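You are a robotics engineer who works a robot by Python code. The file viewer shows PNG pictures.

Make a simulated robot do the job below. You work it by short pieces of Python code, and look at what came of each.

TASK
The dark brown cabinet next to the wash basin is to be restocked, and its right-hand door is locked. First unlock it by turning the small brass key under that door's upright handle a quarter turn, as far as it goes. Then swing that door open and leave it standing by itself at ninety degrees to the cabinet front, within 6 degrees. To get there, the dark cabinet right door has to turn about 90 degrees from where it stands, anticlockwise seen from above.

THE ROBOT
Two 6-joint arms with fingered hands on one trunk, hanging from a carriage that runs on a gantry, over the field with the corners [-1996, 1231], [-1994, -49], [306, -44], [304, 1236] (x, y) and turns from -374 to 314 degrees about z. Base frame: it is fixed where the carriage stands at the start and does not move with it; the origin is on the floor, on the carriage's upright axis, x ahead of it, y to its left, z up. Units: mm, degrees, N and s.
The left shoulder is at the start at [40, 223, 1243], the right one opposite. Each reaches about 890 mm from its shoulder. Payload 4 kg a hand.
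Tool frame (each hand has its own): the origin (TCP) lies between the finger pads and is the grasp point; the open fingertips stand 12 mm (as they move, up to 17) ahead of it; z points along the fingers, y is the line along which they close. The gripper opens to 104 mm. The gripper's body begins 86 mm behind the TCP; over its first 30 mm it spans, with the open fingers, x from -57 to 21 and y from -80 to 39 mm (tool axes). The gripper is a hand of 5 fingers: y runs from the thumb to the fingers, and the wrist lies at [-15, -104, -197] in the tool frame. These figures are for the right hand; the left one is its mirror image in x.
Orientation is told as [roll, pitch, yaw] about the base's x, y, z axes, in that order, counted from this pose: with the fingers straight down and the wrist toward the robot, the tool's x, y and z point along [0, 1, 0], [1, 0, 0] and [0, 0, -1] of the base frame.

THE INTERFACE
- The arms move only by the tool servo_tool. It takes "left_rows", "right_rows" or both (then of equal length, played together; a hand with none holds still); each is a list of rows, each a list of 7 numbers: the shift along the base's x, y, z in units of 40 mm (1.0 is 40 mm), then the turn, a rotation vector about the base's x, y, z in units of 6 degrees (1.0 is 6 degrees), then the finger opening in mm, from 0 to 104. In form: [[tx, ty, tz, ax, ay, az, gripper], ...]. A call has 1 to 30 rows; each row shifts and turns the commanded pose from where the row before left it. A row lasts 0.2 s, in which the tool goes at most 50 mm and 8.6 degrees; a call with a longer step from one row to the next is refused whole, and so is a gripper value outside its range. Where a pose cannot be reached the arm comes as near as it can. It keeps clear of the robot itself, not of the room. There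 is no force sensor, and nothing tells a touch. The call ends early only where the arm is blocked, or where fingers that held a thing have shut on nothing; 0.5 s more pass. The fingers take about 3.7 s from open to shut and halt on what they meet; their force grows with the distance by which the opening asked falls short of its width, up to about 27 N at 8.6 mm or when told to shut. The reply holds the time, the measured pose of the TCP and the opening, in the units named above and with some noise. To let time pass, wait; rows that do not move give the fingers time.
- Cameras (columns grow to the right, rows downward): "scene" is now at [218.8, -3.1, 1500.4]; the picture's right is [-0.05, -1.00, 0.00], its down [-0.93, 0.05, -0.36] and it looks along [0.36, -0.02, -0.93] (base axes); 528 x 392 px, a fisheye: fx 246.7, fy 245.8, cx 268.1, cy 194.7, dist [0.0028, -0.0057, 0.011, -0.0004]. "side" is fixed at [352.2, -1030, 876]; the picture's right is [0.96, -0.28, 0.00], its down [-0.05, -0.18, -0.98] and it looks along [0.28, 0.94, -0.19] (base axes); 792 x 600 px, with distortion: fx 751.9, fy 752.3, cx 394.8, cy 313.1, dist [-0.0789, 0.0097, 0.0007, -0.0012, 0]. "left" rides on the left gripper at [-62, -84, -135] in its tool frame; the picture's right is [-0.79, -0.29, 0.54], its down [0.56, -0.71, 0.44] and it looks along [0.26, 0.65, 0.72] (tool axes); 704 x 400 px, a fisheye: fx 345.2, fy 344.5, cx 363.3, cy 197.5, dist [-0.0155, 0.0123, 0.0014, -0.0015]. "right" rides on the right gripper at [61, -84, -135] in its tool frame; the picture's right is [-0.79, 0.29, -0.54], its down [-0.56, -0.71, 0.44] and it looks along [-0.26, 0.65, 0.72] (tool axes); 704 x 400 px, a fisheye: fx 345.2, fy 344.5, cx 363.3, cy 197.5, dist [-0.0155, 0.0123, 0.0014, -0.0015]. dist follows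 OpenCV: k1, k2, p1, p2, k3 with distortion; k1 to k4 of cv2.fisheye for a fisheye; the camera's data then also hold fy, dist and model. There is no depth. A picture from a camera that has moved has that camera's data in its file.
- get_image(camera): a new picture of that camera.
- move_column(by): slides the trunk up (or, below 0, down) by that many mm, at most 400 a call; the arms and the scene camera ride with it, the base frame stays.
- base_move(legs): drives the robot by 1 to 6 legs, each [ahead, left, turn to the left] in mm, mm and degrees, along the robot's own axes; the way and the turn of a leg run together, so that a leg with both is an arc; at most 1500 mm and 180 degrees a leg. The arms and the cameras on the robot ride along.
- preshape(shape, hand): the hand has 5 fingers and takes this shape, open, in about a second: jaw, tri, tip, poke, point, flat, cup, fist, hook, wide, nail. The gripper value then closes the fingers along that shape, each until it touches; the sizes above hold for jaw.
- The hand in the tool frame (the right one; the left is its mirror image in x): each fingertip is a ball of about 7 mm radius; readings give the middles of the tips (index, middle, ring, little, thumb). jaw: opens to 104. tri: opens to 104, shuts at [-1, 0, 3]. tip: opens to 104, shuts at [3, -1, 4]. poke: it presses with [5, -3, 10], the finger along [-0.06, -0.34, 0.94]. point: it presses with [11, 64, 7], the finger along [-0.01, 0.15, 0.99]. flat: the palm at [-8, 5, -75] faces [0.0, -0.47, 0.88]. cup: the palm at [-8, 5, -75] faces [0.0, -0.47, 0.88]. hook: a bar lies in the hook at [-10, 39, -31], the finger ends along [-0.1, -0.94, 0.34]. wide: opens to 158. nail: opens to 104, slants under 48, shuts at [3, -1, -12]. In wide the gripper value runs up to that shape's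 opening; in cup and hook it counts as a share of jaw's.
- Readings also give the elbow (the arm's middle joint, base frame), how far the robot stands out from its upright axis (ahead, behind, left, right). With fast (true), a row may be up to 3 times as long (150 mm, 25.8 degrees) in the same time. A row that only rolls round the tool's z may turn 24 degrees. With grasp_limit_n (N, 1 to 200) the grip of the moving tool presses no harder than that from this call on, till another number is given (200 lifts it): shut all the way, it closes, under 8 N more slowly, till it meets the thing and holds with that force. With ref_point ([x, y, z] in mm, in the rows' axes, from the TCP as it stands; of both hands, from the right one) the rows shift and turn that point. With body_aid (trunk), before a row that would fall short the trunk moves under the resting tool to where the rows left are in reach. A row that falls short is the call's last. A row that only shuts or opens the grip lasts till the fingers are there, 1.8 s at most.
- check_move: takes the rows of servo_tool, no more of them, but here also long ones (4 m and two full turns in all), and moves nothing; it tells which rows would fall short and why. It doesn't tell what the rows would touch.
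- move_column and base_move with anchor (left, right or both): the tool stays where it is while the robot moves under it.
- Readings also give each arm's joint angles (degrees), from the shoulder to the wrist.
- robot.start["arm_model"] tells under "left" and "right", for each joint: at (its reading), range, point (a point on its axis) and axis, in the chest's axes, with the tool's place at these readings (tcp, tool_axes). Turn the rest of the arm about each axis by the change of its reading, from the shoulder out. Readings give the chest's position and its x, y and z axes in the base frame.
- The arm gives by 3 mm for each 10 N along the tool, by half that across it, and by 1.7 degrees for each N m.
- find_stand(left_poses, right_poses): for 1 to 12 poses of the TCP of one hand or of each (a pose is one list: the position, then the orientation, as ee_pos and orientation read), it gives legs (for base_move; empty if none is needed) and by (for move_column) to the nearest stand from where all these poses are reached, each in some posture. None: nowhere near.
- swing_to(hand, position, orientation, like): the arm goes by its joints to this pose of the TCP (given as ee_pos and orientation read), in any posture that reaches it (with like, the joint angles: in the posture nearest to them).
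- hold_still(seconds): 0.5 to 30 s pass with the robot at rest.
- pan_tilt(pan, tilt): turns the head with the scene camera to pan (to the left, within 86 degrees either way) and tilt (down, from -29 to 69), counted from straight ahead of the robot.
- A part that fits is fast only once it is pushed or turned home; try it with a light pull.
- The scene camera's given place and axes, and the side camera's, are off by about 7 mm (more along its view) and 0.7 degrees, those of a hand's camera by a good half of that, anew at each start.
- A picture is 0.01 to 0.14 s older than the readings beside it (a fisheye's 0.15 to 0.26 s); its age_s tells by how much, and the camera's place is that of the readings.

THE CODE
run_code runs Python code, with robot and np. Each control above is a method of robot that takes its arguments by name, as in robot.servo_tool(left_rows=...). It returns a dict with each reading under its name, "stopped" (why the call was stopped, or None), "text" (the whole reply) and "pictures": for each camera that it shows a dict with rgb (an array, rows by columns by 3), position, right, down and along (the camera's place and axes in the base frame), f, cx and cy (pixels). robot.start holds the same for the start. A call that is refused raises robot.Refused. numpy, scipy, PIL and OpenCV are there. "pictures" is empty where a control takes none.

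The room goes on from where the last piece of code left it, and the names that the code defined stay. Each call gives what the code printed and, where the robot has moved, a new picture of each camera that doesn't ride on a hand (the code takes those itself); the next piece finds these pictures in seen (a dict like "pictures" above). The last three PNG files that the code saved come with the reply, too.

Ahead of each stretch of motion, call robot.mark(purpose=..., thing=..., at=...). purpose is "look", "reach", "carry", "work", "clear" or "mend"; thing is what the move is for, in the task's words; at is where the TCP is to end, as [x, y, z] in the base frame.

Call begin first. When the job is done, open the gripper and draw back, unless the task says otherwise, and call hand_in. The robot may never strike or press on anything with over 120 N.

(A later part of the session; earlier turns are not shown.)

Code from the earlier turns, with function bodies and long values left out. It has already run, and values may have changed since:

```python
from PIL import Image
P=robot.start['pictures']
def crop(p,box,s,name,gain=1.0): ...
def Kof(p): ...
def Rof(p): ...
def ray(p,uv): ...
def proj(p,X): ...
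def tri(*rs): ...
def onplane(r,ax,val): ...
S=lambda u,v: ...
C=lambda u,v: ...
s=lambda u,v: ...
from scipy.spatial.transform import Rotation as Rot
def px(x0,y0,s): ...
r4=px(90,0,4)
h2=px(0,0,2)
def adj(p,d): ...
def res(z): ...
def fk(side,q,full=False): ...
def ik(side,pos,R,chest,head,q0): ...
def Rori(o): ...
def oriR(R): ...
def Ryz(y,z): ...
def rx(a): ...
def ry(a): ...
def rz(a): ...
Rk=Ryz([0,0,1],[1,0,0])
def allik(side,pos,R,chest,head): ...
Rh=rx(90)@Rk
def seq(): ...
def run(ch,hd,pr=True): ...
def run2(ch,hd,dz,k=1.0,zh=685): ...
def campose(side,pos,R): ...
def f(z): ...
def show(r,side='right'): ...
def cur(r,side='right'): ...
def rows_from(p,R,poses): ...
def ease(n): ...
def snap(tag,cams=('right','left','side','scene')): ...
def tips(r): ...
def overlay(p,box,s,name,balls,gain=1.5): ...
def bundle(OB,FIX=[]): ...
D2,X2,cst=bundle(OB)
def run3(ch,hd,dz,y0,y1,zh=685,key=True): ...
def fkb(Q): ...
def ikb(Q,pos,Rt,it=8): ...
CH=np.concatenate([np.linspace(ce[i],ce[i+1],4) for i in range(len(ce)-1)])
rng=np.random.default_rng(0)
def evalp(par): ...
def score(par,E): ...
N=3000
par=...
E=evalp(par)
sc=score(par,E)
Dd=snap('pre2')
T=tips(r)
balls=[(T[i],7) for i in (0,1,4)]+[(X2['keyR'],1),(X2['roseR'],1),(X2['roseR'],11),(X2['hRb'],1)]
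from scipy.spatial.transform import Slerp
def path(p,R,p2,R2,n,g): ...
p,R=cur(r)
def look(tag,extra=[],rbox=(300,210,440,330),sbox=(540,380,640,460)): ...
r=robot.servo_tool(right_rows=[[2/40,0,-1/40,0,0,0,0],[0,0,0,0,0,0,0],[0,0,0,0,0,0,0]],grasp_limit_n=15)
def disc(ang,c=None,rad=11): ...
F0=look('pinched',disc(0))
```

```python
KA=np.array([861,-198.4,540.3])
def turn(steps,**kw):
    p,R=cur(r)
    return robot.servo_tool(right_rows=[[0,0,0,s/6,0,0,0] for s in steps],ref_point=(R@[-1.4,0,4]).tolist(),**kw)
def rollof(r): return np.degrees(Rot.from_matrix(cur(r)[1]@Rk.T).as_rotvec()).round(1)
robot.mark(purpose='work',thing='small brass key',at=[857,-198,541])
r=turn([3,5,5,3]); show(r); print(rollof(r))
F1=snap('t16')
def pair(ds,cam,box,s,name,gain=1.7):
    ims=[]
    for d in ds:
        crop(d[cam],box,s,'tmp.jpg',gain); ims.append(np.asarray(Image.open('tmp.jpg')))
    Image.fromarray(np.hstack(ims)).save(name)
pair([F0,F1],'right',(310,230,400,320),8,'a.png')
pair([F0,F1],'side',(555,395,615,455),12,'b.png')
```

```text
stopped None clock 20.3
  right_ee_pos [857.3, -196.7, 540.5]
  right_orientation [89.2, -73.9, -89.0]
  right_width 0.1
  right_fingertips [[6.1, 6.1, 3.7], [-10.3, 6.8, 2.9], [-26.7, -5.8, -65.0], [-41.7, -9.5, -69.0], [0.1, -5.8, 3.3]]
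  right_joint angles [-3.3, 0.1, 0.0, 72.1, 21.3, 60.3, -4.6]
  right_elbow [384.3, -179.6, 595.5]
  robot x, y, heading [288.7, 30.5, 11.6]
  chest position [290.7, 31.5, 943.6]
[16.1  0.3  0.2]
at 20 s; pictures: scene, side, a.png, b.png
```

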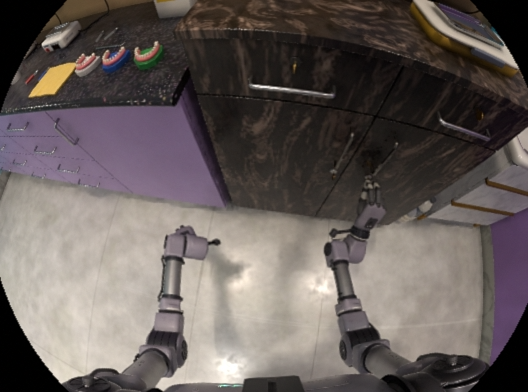

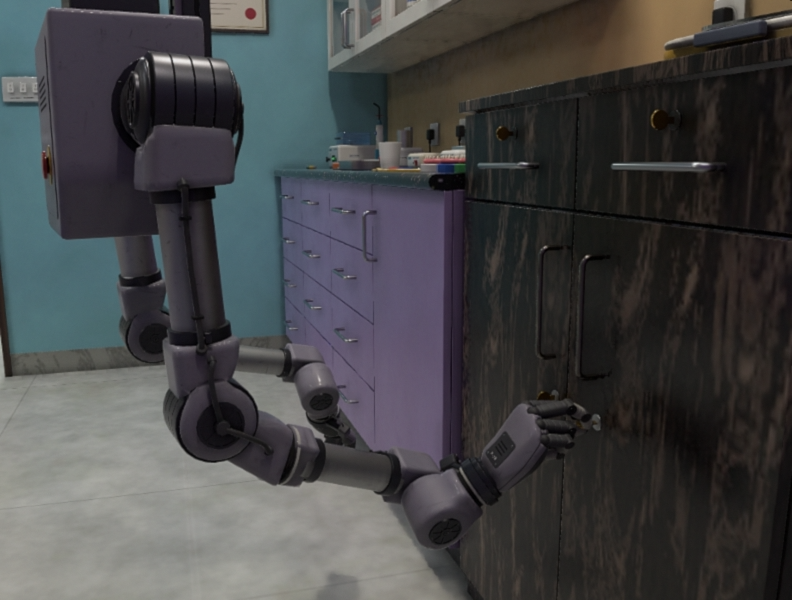

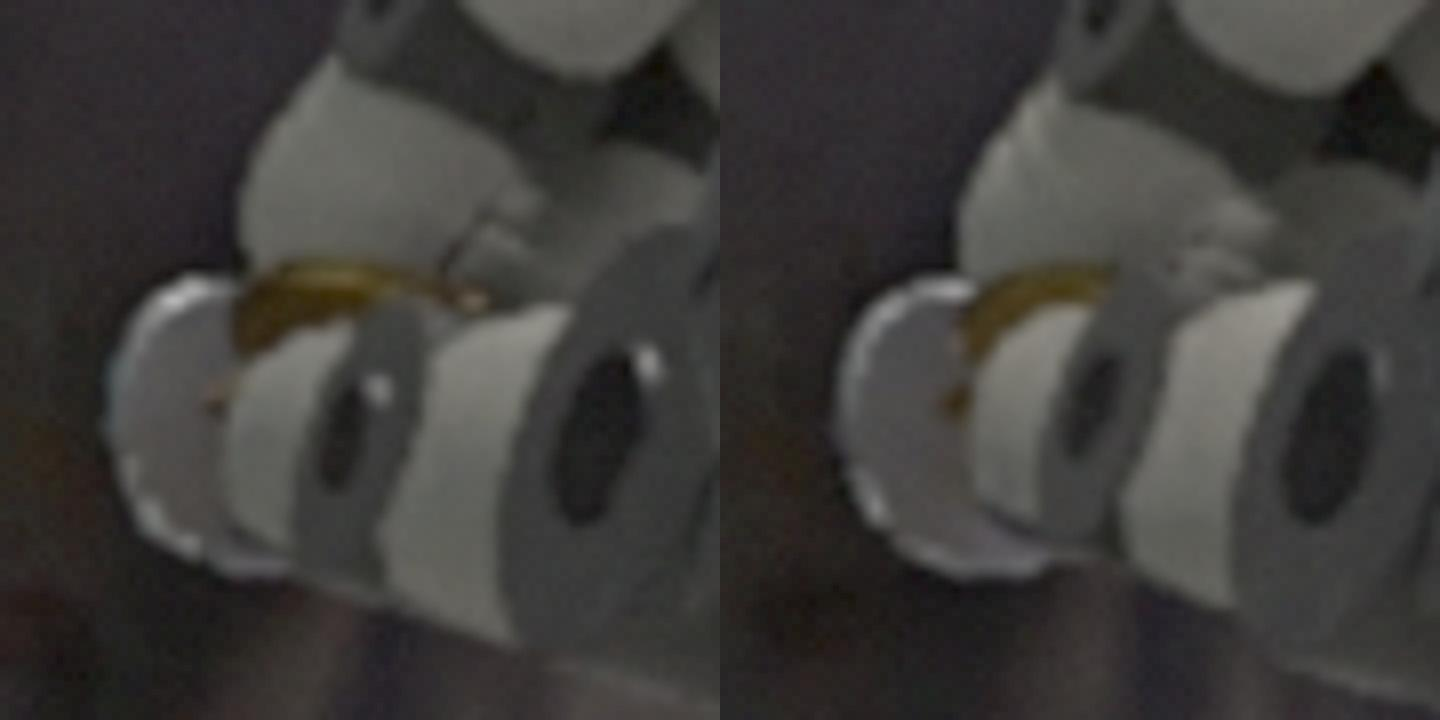

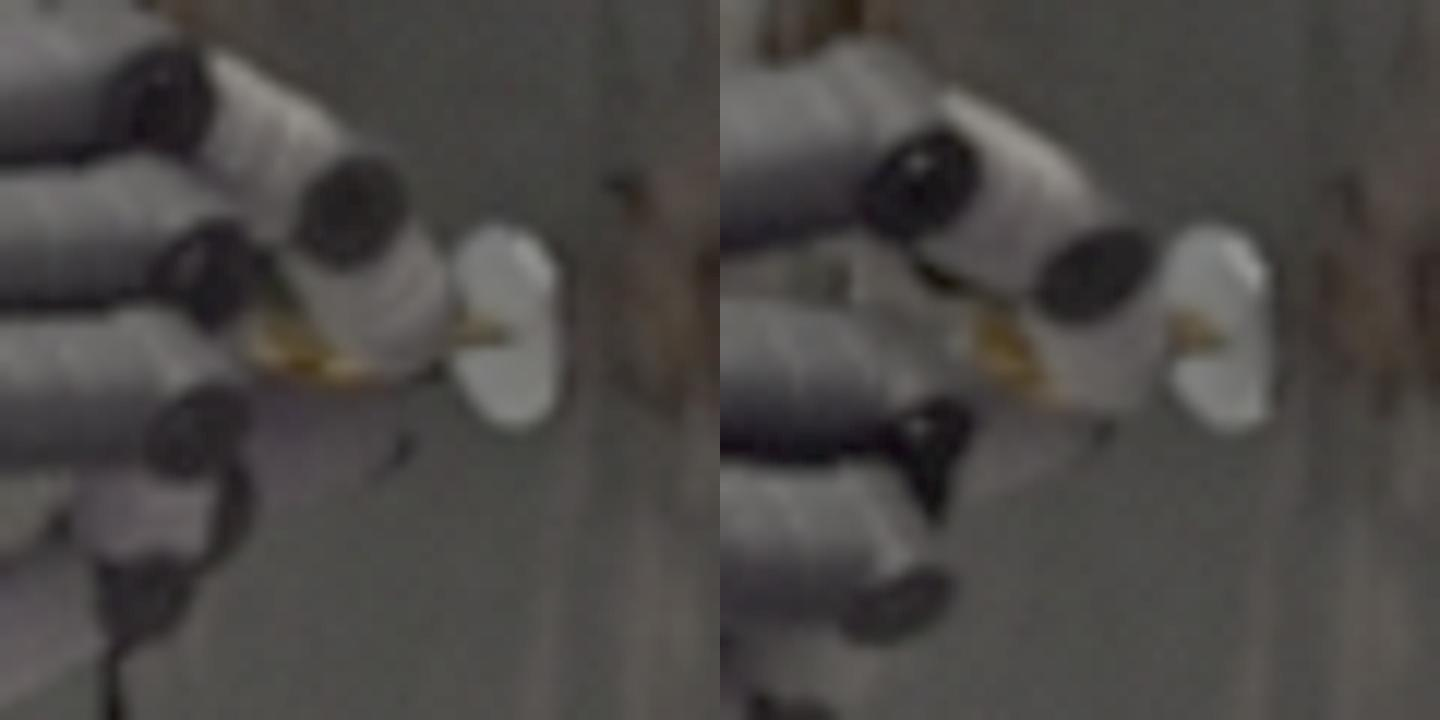

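```python
robot.mark(purpose='work',thing='small brass key',at=[857,-198,542])
r=turn([4,7,8,8,8,8,8,8,7,5,4,2]); show(r); print(rollof(r))
F2=snap('t93')
pair([F1,F2],'right',(310,230,400,320),8,'a.png')
pair([F1,F2],'side',(555,395,615,455),12,'b.png')
pair([F1,F2],'scene',(340,155,400,215),12,'c.png')
```

```text
stopped None clock 23.0
  right_ee_pos [856.6, -197.0, 541.3]
  right_orientation [90.2, 2.8, -90.1]
  right_width 0.1
  right_fingertips [[6.1, 6.1, 3.7], [-10.3, 6.8, 2.9], [-26.4, -4.2, -65.2], [-43.6, -7.1, -70.2], [0.1, -5.8, 3.3]]
  right_joint angles [-7.9, -4.5, 0.0, 102.4, 91.5, 47.7, -4.9]
  right_elbow [352.8, -157.4, 597.3]
  robot x, y, heading [288.7, 30.5, 11.6]
  chest position [290.9, 31.3, 943.6]
[92.8 -0.2  0.1]
at 23 s; pictures: scene, side, a.png, b.png, c.png
```

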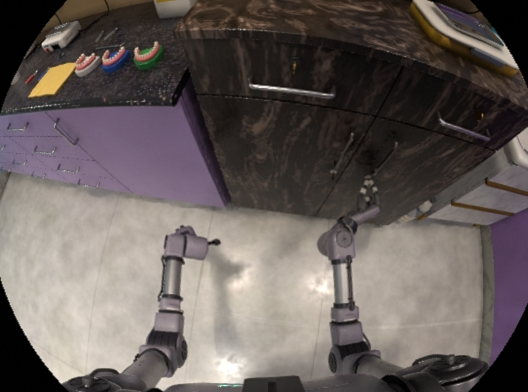

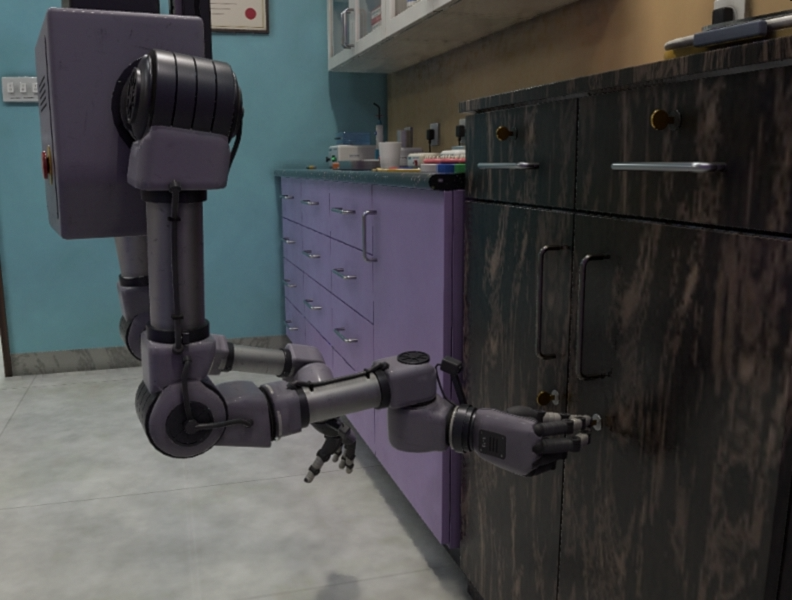

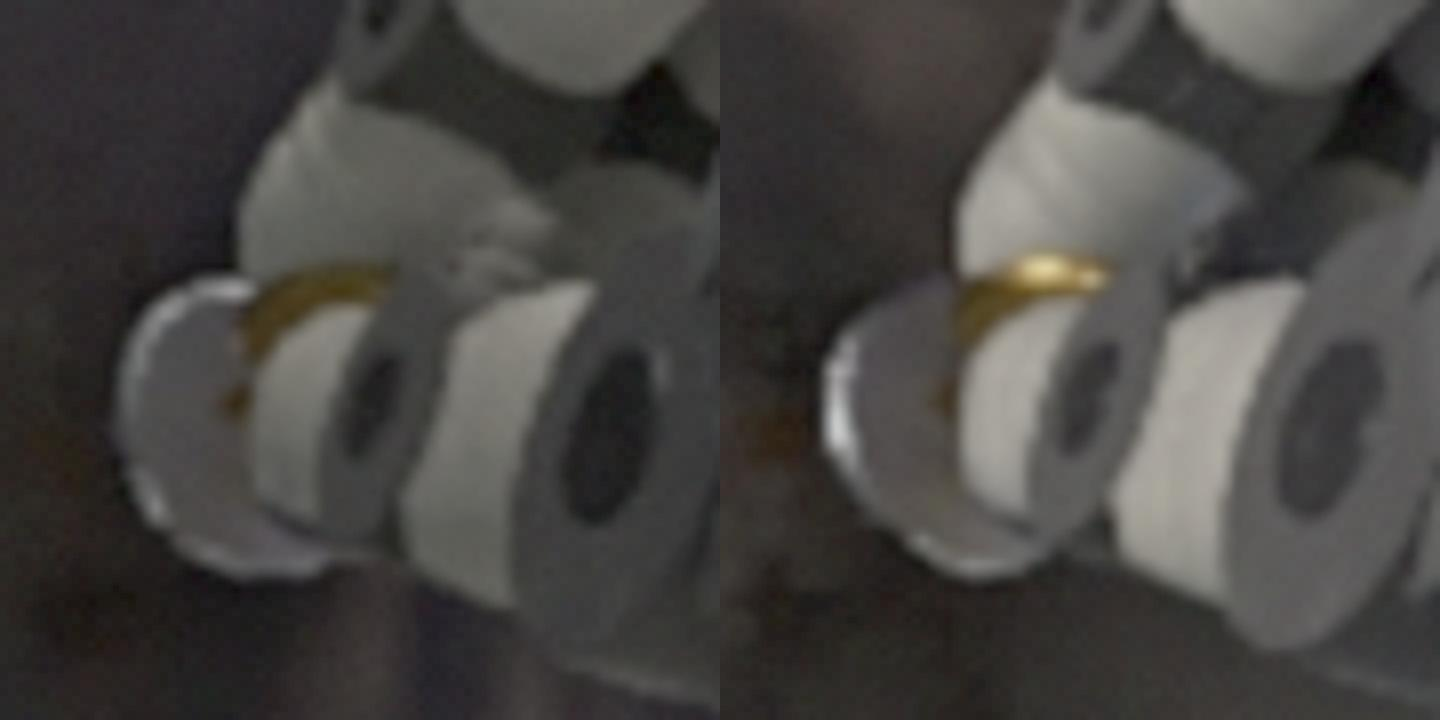

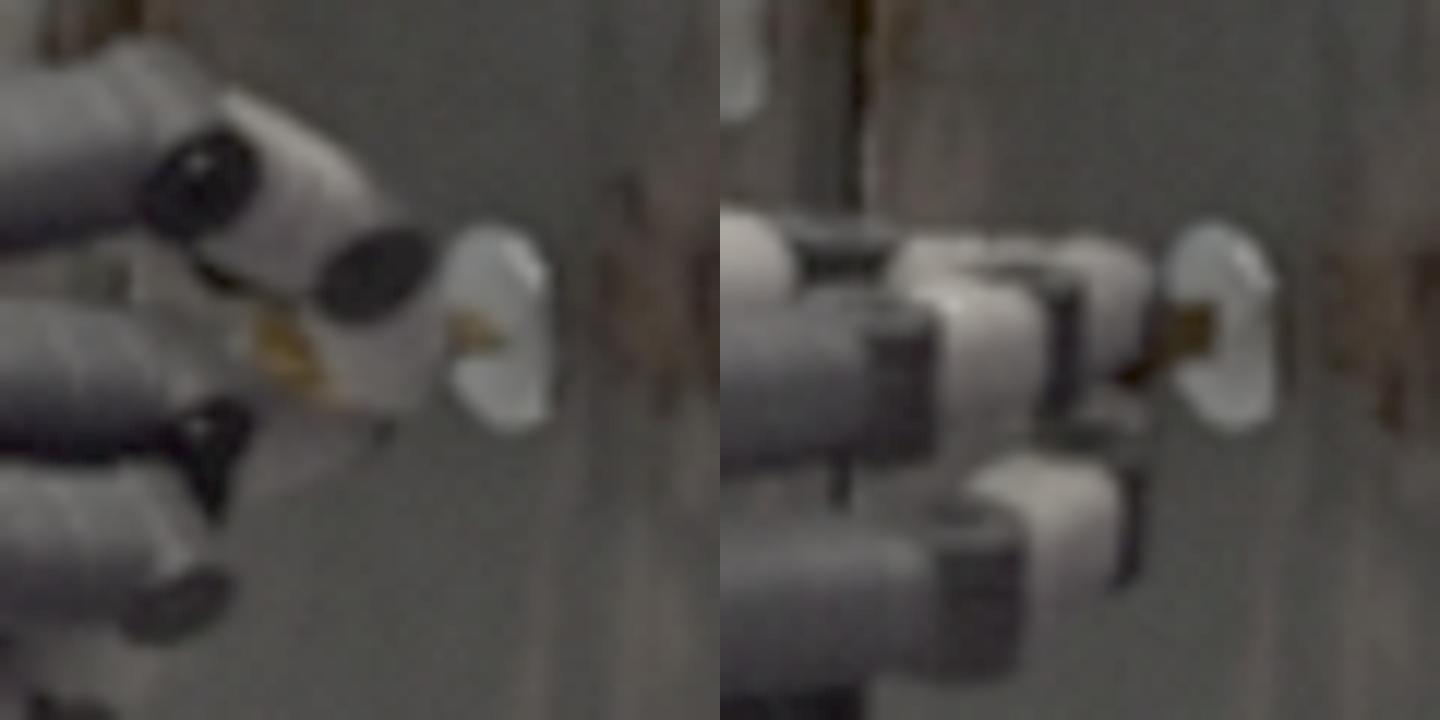

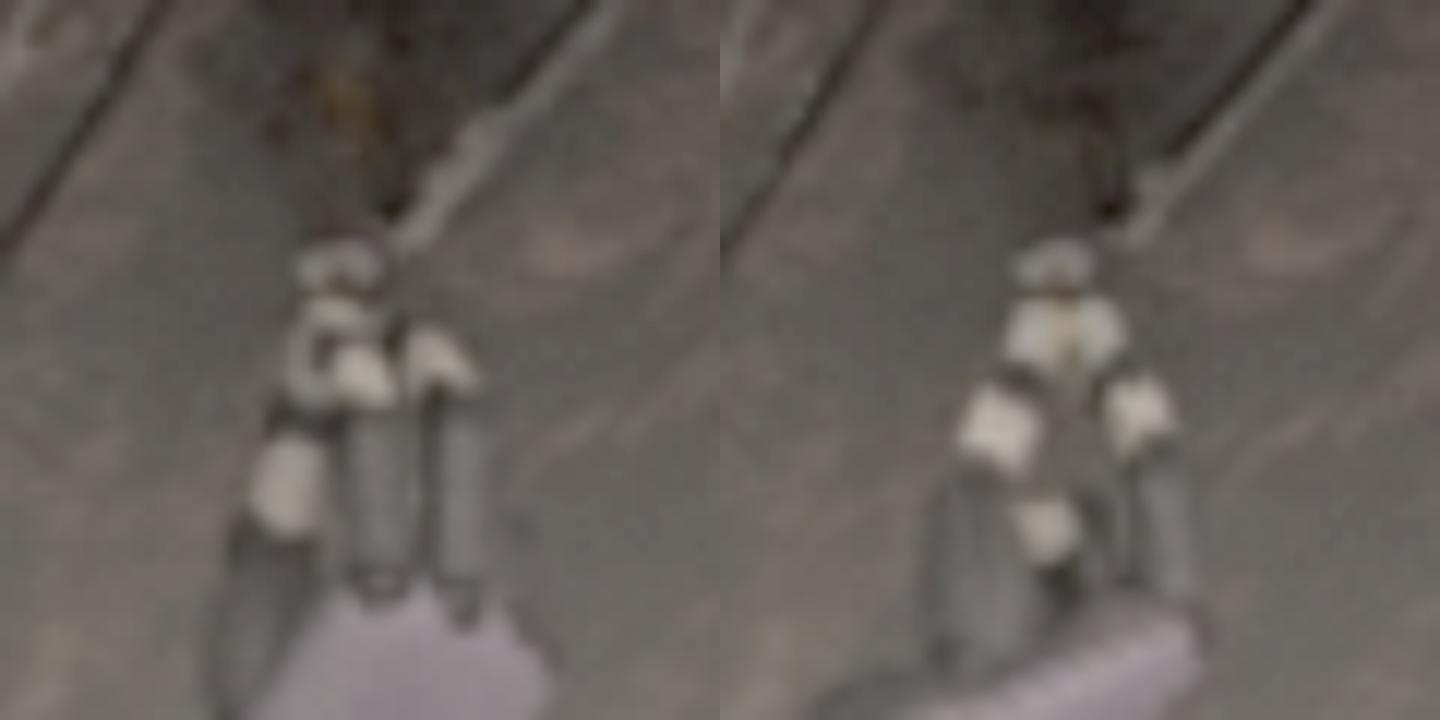

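```python
robot.mark(purpose='work',thing='small brass key',at=[857,-197,541])
r=turn([3,2]); show(r); print(rollof(r))
F3=snap('t98')
pair([F2,F3],'right',(310,230,400,320),8,'a.png')
N=3000
par=np.c_[np.full(N,290.8),np.full(N,31.4),np.full(N,11.6),rng.uniform(1060,1230,N),rng.uniform(-5,12,N),rng.uniform(50,70,N),rng.uniform(0,6,N),rng.uniform(660,720,N)]
E=evalp(par);sc=score(par,E)
for i in np.argsort(-sc)[:12]: print(par[i].round(0),E[i].round(0),sc[i].round(2))
```

```text
stopped None clock 23.7
  right_ee_pos [856.6, -197.0, 541.5]
  right_orientation [90.0, 7.9, -90.1]
  right_width 0.1
  right_fingertips [[6.1, 6.1, 3.7], [-10.0, 7.9, 3.7], [-26.4, -4.2, -65.2], [-43.6, -7.1, -70.2], [0.1, -5.8, 3.3]]
  right_joint angles [-8.2, -3.6, 0.0, 104.4, 98.4, 48.4, -6.2]
  right_elbow [351.5, -160.0, 600.6]
  robot x, y, heading [288.7, 30.5, 11.6]
  chest position [290.9, 31.4, 943.7]
[97.9 -0.1 -0.1]
[ 291.   31.   12. 1165.    9.   51.    5.  703.] [-56.  -6.  26. 112.  32.  86. 104.   0.] 0.86
[ 291.   31.   12. 1174.    1.   50.    5.  715.] [-56.  -6.  29. 112.  35.  85. 103.   0.] 0.85
[ 291.   31.   12. 1173.    3.   51.    6.  714.] [-57.  -6.  27. 113.  34.  86. 102.   0.] 0.82
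[ 291.   31.   12. 1123.    7.   50.    3.  669.] [-55.  -6.  24. 111.  33.  89. 101.   0.] 0.81
[ 291.   31.   12. 1138.   11.   50.    1.  692.] [-56.  -6.  28. 112.  32.  88. 100.   0.] 0.78
[ 291.   31.   12. 1138.    3.   51.    3.  687.] [-56.  -6.  23. 112.  34.  90.  99.   0.] 0.76
[ 291.   31.   12. 1164.   11.   50.    6.  710.] [-57.  -6.  36. 113.  31.  82.  99.   0.] 0.74
[ 291.   31.   12. 1168.    5.   51.    4.  719.] [-57.  -6.  33. 114.  34.  84.  98.   0.] 0.74
[ 291.   31.   12. 1146.    2.   50.    6.  688.] [-57.  -6.  33. 113.  35.  83.  98.   0.] 0.74
[ 291.   31.   12. 1157.    4.   52.    6.  703.] [-58.  -6.  28. 114.  34.  86.  98.   0.] 0.73
[ 291.   31.   12. 1117.   10.   51.    4.  667.] [-57.  -6.  31. 113.  32.  85.  98.   0.] 0.73
[ 291.   31.   12. 1120.    2.   52.    1.  680.] [-57.  -7.  23. 113.  35.  92.  98.   0.] 0.73
at 24 s; pictures: scene, side, a.png
```

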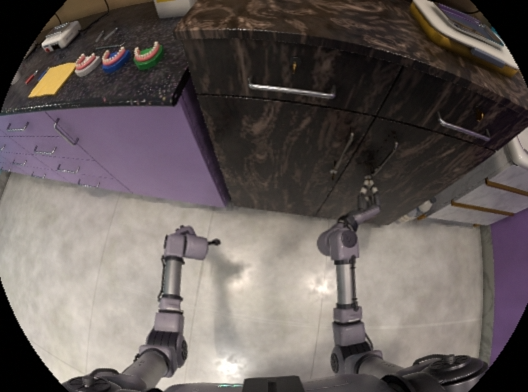

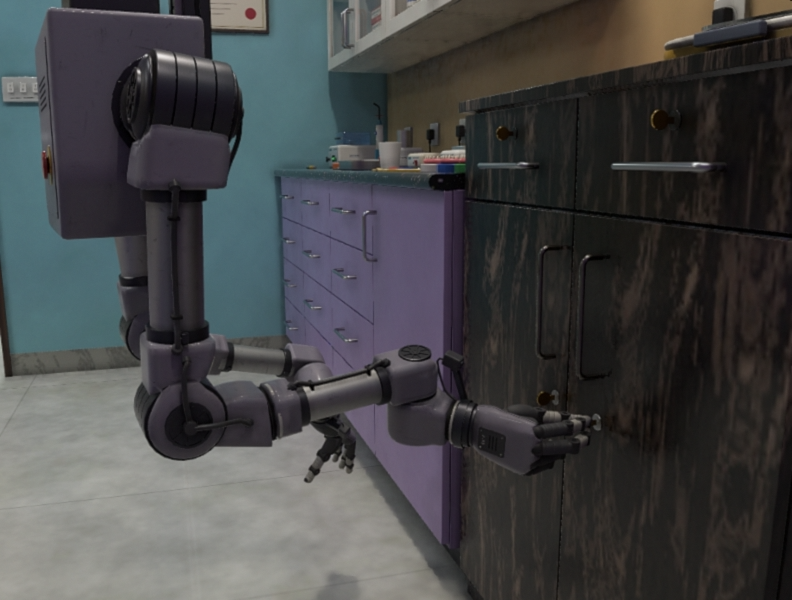

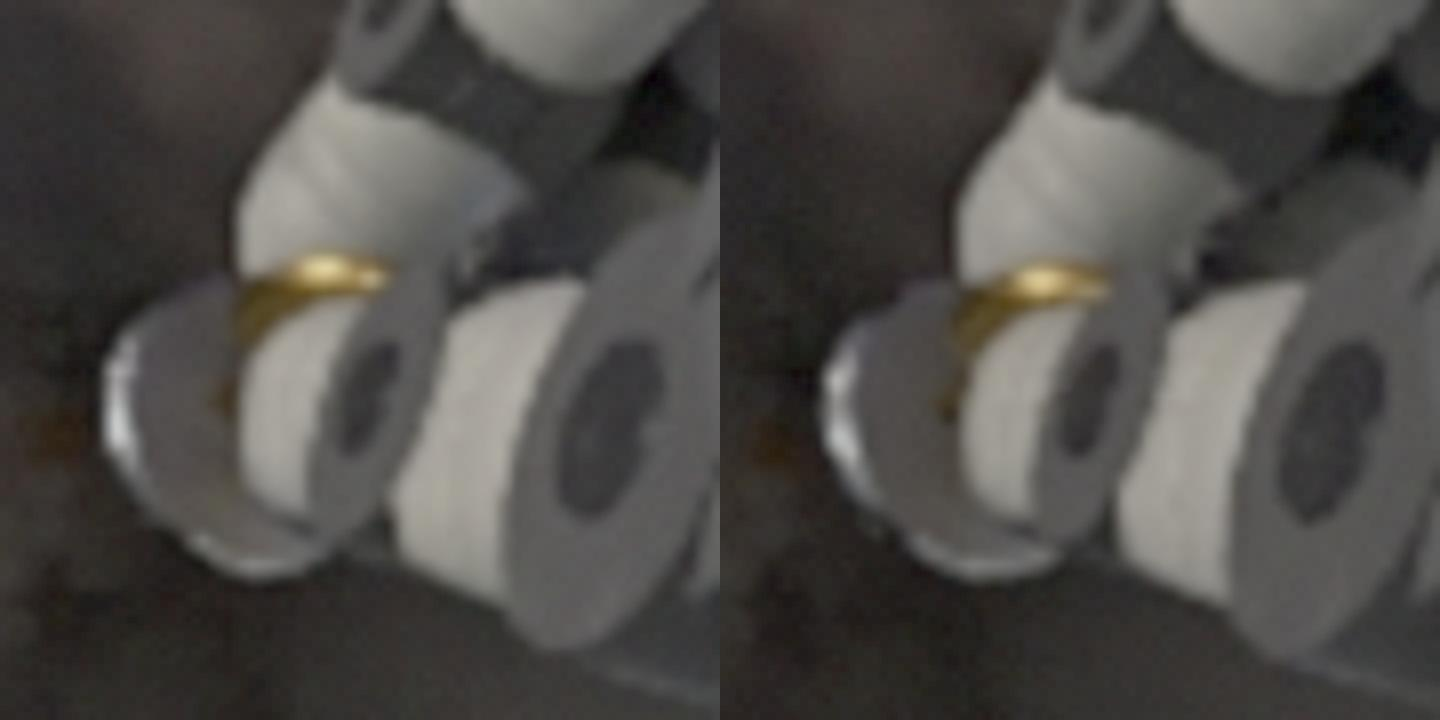

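```python
p,R=cur(r)
robot.mark(purpose='clear',thing='small brass key',at=[816,-192,530])
ps=[(p,R,30)]+path(p,R,[816,-192,530],rz(4)@Rh,5,36)
rows=rows_from(p,R,ps); c=robot.check_move(right_rows=rows); print(c['text'].split('\n')[0])
assert 'every row' in c['text']
r=robot.servo_tool(right_rows=rows); show(r)
G=snap('released')
u,v=proj(adj(G['right'],D2[3]),X2['keyR'])[0].astype(int)
overlay(adj(G['right'],D2[3]),(u-40,v-40,u+40,v+40),10,'a.png',disc(90))
overlay(adj(G['side'],D2[0]),(530,380,620,450),10,'b.png',disc(90))
if not r['stopped'] and r['right_ee_pos'][0]<822:
    robot.mark(purpose='reach',thing="right door's upright handle",at=[863,-189,690])
    r=robot.move_column(by=180); show(r)
    G2=snap('handle_pre')
    crop(G2['right'],(0,0,704,400),2,'c.png',1.6)
```

```text
every row is in reach
stopped None clock 26.6
  right_ee_pos [816.5, -191.9, 529.5]
  right_orientation [90.2, 0.1, -85.7]
  right_width 34.9
  right_fingertips [[7.9, 25.0, 3.9], [-9.7, 25.1, 3.5], [-25.9, -8.0, -54.9], [-41.8, -9.3, -61.8], [0.3, -26.0, 3.4]]
  right_joint angles [-15.3, -5.7, 0.0, 105.9, 84.9, 42.4, -0.5]
  right_elbow [308.7, -158.7, 604.9]
  robot x, y, heading [288.7, 30.5, 11.6]
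  chest position [290.9, 31.3, 943.6]
stopped None clock 29.1
  right_ee_pos [817.0, -192.0, 708.2]
  right_orientation [90.2, 0.1, -85.8]
  right_width 34.9
  right_fingertips [[7.9, 25.0, 3.9], [-9.7, 25.1, 3.5], [-25.9, -8.0, -54.9], [-41.8, -9.3, -61.8], [0.3, -26.0, 3.4]]
  right_joint angles [-15.2, -5.6, 0.0, 105.5, 84.7, 42.5, 0.0]
  right_elbow [307.7, -158.7, 785.7]
  robot x, y, heading [288.7, 30.5, 11.6]
  chest position [291.9, 30.3, 1122.6]
at 29 s; pictures: scene, side, a.png, b.png, c.png
```

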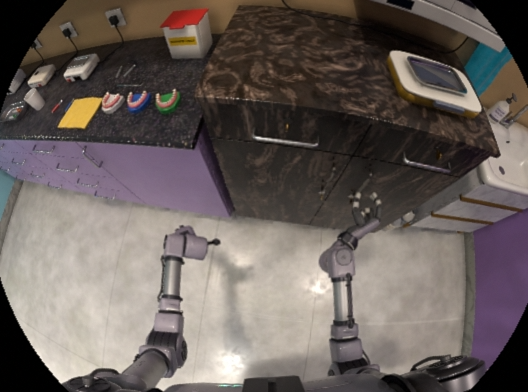

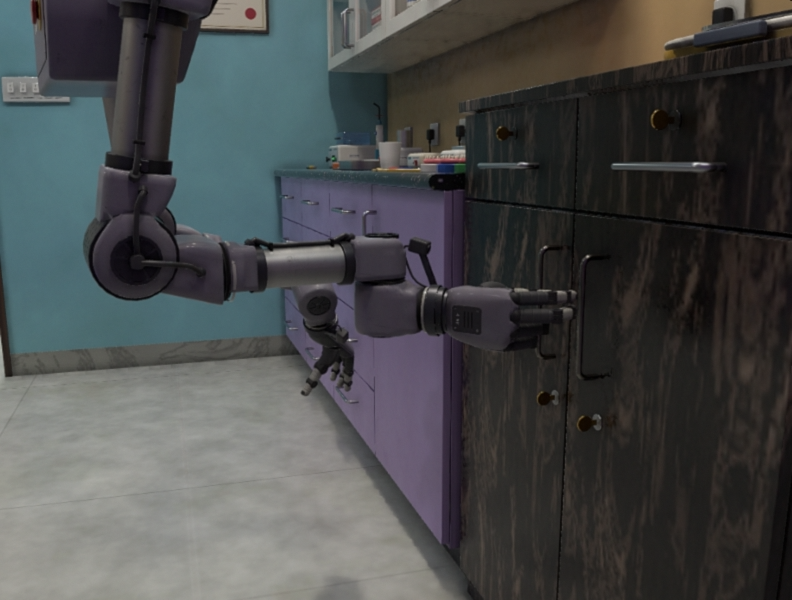

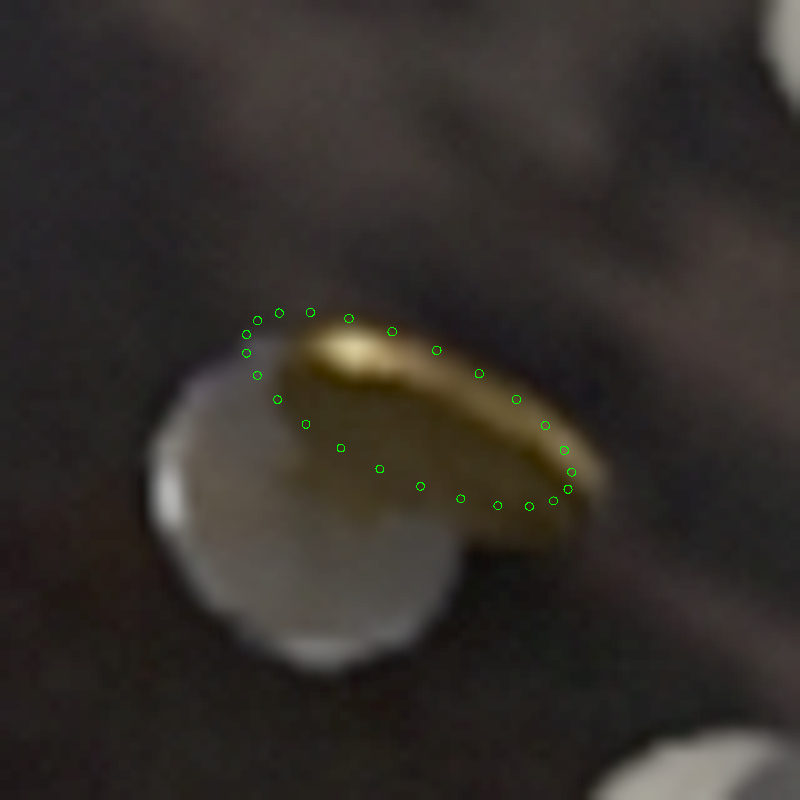

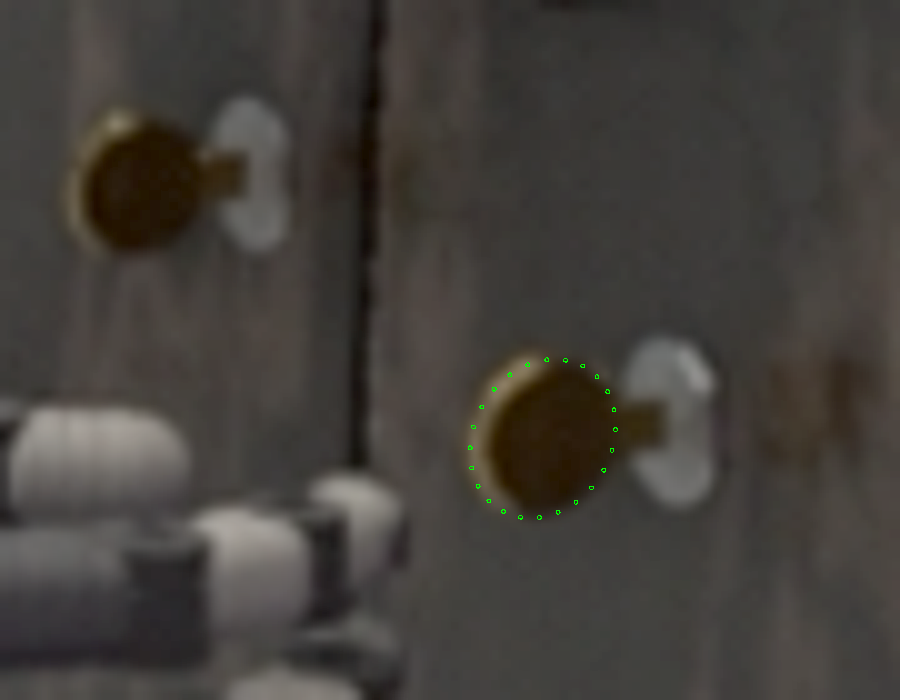

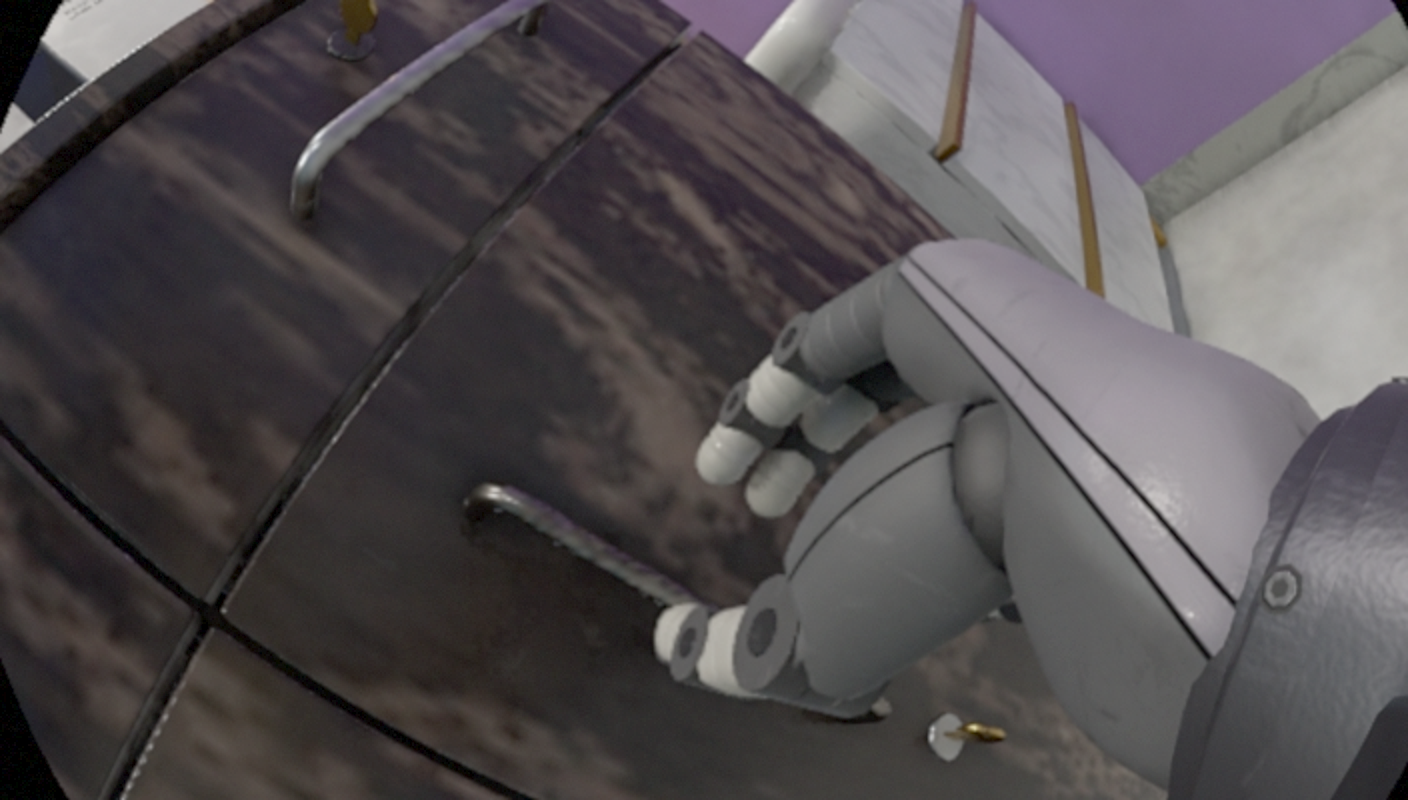

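```python
def vline(x,y,zs,rad): return [((x,y,z),rad) for z in zs]
Rg=adj(G2['right'],D2[3]); Sg=adj(G2['side'],D2[0])
overlay(Rg,(210,200,400,360),7,'a.png',vline(856,-189.5,[745,725,705,685],4.5)+[(t,7) for t in tips(r)[[0,1,4]]],1.9)
overlay(Sg,(540,240,630,390),8,'b.png',vline(856,-189.5,[745,705,665,625],4.5)+[((882,-189.5,761),2),((882,-189.5,601),2)]+[(t,7) for t in tips(r)[[0,1,4]]],1.9)
overlay(Sg,(700,380,792,600),5,'c.png',vline(882,-507,[550,500,450],1)+vline(900,-507,[550,500,450],1),2.2)
print('TR',onplane(ray(Rg,h2(694,29)),0,882),onplane(ray(Rg,h2(213,616)),0,882))
for uv in [(850,152),(930,218)]: print(onplane(ray(Rg,h2(*uv)),0,882))
R0c=adj(P['right'],D2[3])
for uv in [(1534,183),(1250,465),(1000,693)]: print('r0',onplane(ray(R0c,r4(*uv)),0,882))
```

```text
TR [ 882.  -499.   816.1] [ 882.  -113.   815.1]
[ 882.  -495.1  692.7]
[ 882.  -497.9  623.9]
r0 [ 882.  -506.9  813.7]
r0 [ 882.  -512.8  609.5]
r0 [ 882.  -507.5  371.1]
at 29 s; pictures: a.png, b.png, c.png
```

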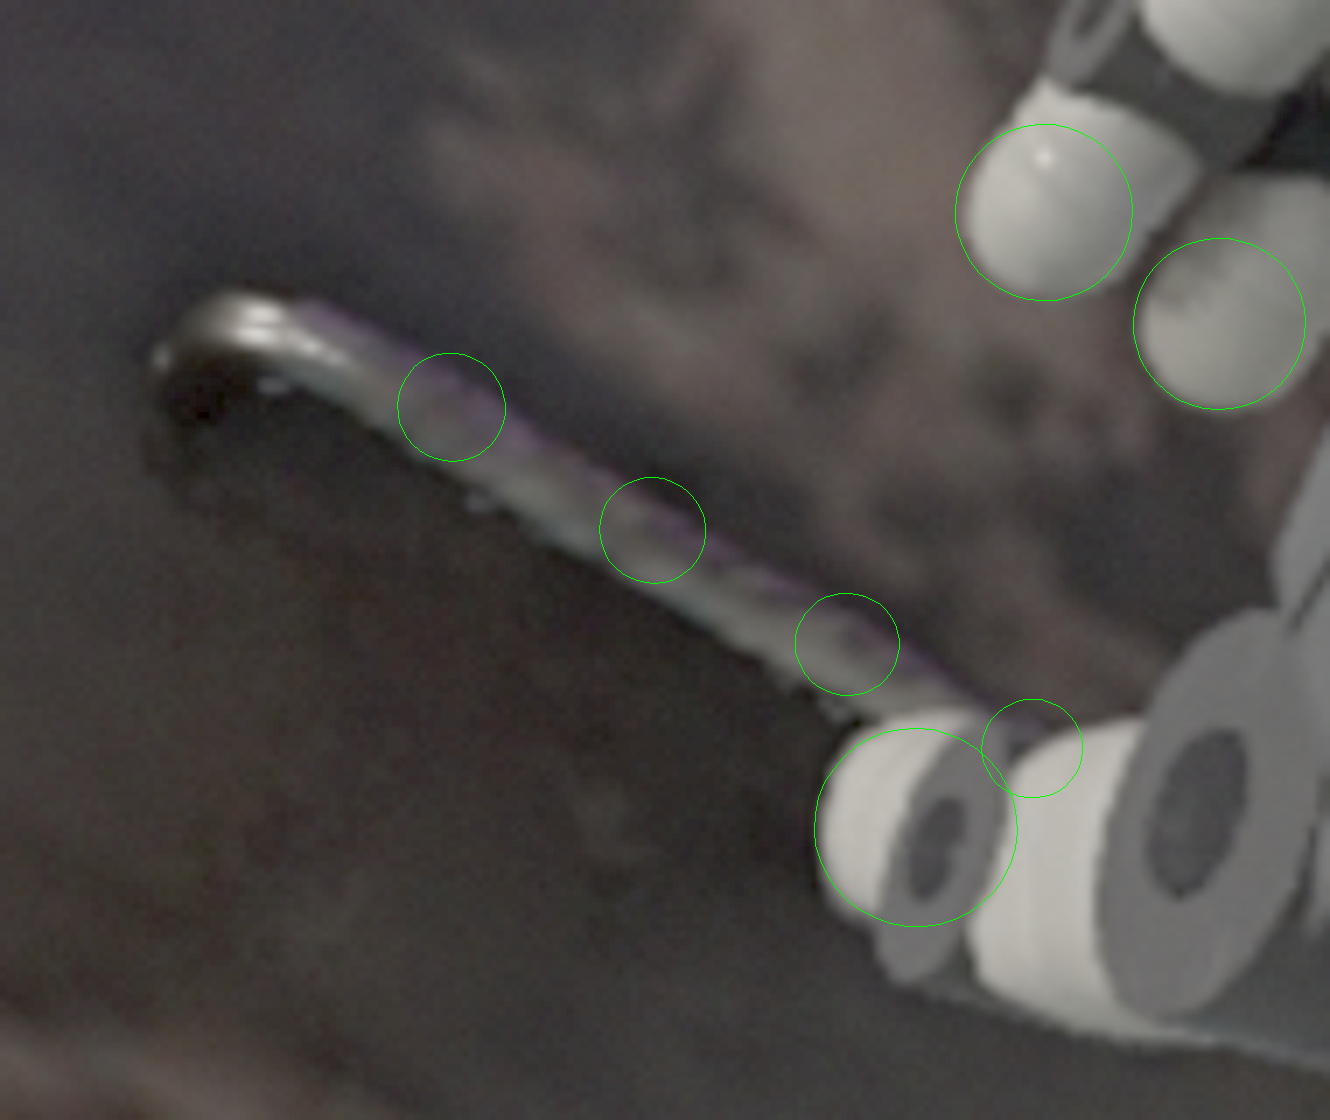

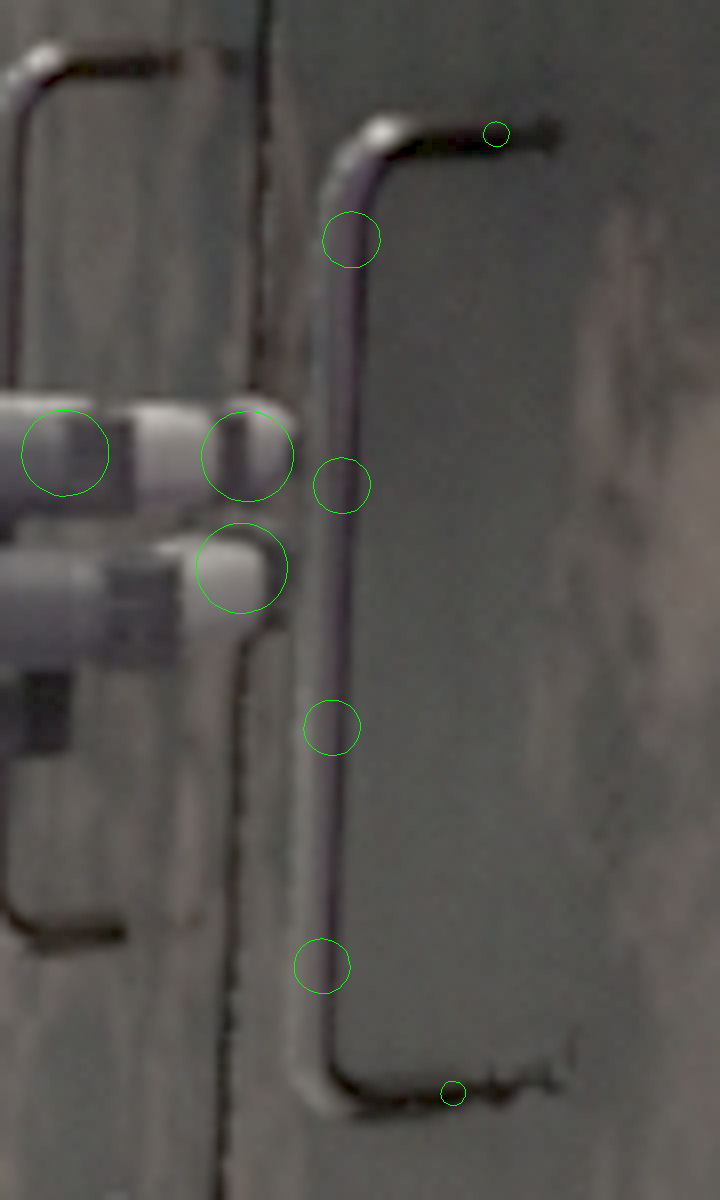

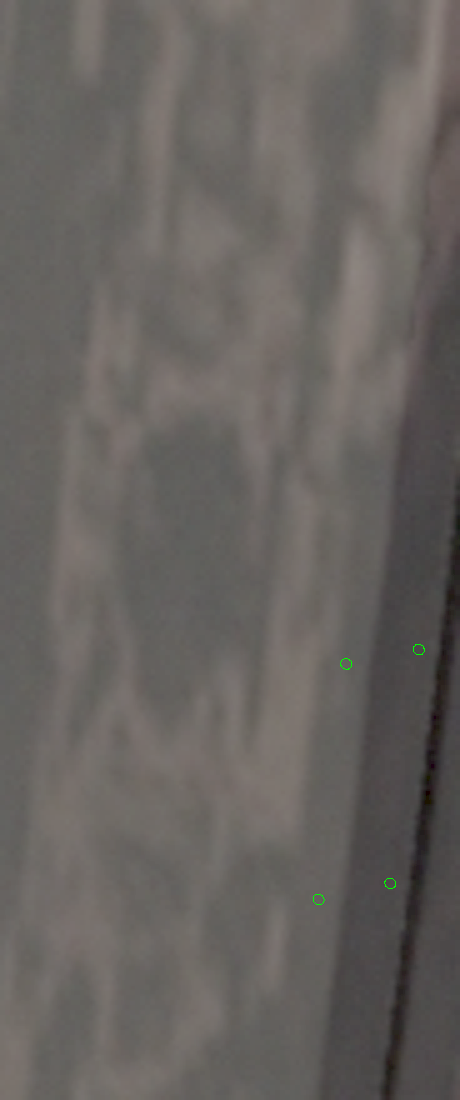

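```python
H=np.array([888.,-509,0]); BAR=np.array([855.5,-188.3,692]); Y0,Y1=6,53; DEP=6.5
def doorpose(a,H_=None,off=(0,0,0)):
    H_=H if H_ is None else H_
    Rt=rz(Y0+(Y1-Y0)*a/90)@Rh; b=H_+rz(a)@(BAR-H_)
    return b+Rt@(np.array([0,0,DEP])+off),Rt
p,R=cur(r)
ps=[(*doorpose(a),30) for a in np.r_[0:93:4]]+[(*doorpose(90,off=(0,0,-35)),30)]
c=robot.check_move(right_rows=rows_from(p,R,ps)); print(c['text'].split('\n')[0])
q=r['right_joint angles']; chn=np.array(r['chest position']); hd=r['robot x, y, heading'][2]
for pp,RR,g in ps[::2]:
    q,e=ik('right',pp,RR,chn,hd,q); pts=fk('right',q,True)[2]@rz(hd).T+chn
    print(pp.round(0),q.round(0),round(e,1),pts[3].round(0),np.linalg.norm(CH-pts[3],axis=1).min().round(0))
assert 'every row' in c['text']
robot.mark(purpose='reach',thing="right door's upright handle",at=doorpose(0)[0].round(0).tolist())
r=robot.servo_tool(right_rows=rows_from(p,R,path(p,R,*doorpose(0),6,24)),grasp_limit_n=200); show(r)
G3=look('atbar',vline(*BAR[:2],[745,720,692],4),rbox=(260,200,420,330),sbox=(540,260,640,360))
```

```text
every row is in reach
[ 862. -188.  692.] [-8. -3.  0. 96. 85. 42.  2.] 0.0 [ 355. -164.  778.] 344.0
[ 818. -195.  692.] [-17.  -2.   0. 104.  85.  38.   4.] 0.0 [ 306. -183.  784.] 296.0
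[ 775. -208.  692.] [-25.   1.   0. 109.  83.  35.   9.] 0.0 [ 263. -209.  797.] 249.0
[ 734. -227.  692.] [-32.   5.   0. 113.  80.  33.  17.] 0.0 [ 228. -242.  817.] 205.0
[ 696. -252.  692.] [-39.  10.   0. 115.  74.  34.  28.] 0.0 [ 201. -279.  841.] 164.0
[ 663. -281.  692.] [-46.  16.   0. 114.  68.  36.  41.] 0.0 [ 185. -319.  870.] 130.0
[ 633. -315.  692.] [-51.  23.   0. 111.  61.  40.  53.] 0.0 [ 181. -358.  900.] 104.0
[ 609. -353.  692.] [-55.  30.   0. 106.  56.  46.  65.] 0.0 [ 187. -393.  927.] 102.0
[ 591. -393.  692.] [-58.  35.   0.  98.  50.  53.  77.] 0.0 [ 200. -420.  947.] 99.0
[ 578. -436.  692.] [-58.  40.   0.  88.  45.  59.  88.] 0.0 [ 216. -437.  956.] 92.0
[ 571. -481.  692.] [-54.  42.   0.  75.  37.  66. 101.] 0.0 [ 235. -444.  949.] 101.0
[ 570. -525.  692.] [-46.  43.   0.  55.  27.  75. 114.] 0.0 [ 266. -440.  924.] 119.0
[ 550. -564.  692.] [-33.  41.   0.  30.  18.  89. 125.] 0.0 [ 307. -425.  889.] 156.0
stopped None clock 30.6
  right_ee_pos [863.1, -188.6, 693.6]
  right_orientation [89.7, 0.1, -83.9]
  right_width 25.1
  right_fingertips [[7.1, 20.0, 4.2], [-9.4, 18.6, 3.7], [-26.5, -7.7, -55.1], [-42.1, -9.8, -62.1], [-0.5, -19.4, 2.5]]
  right_joint angles [-7.7, -3.2, 0.0, 96.7, 86.1, 41.9, 1.1]
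  right_elbow [355.6, -164.4, 778.2]
  robot x, y, heading [288.7, 30.5, 11.6]
  chest position [291.3, 30.3, 1122.2]
at 31 s; pictures: scene, side, a.png, b.png, c.png
```

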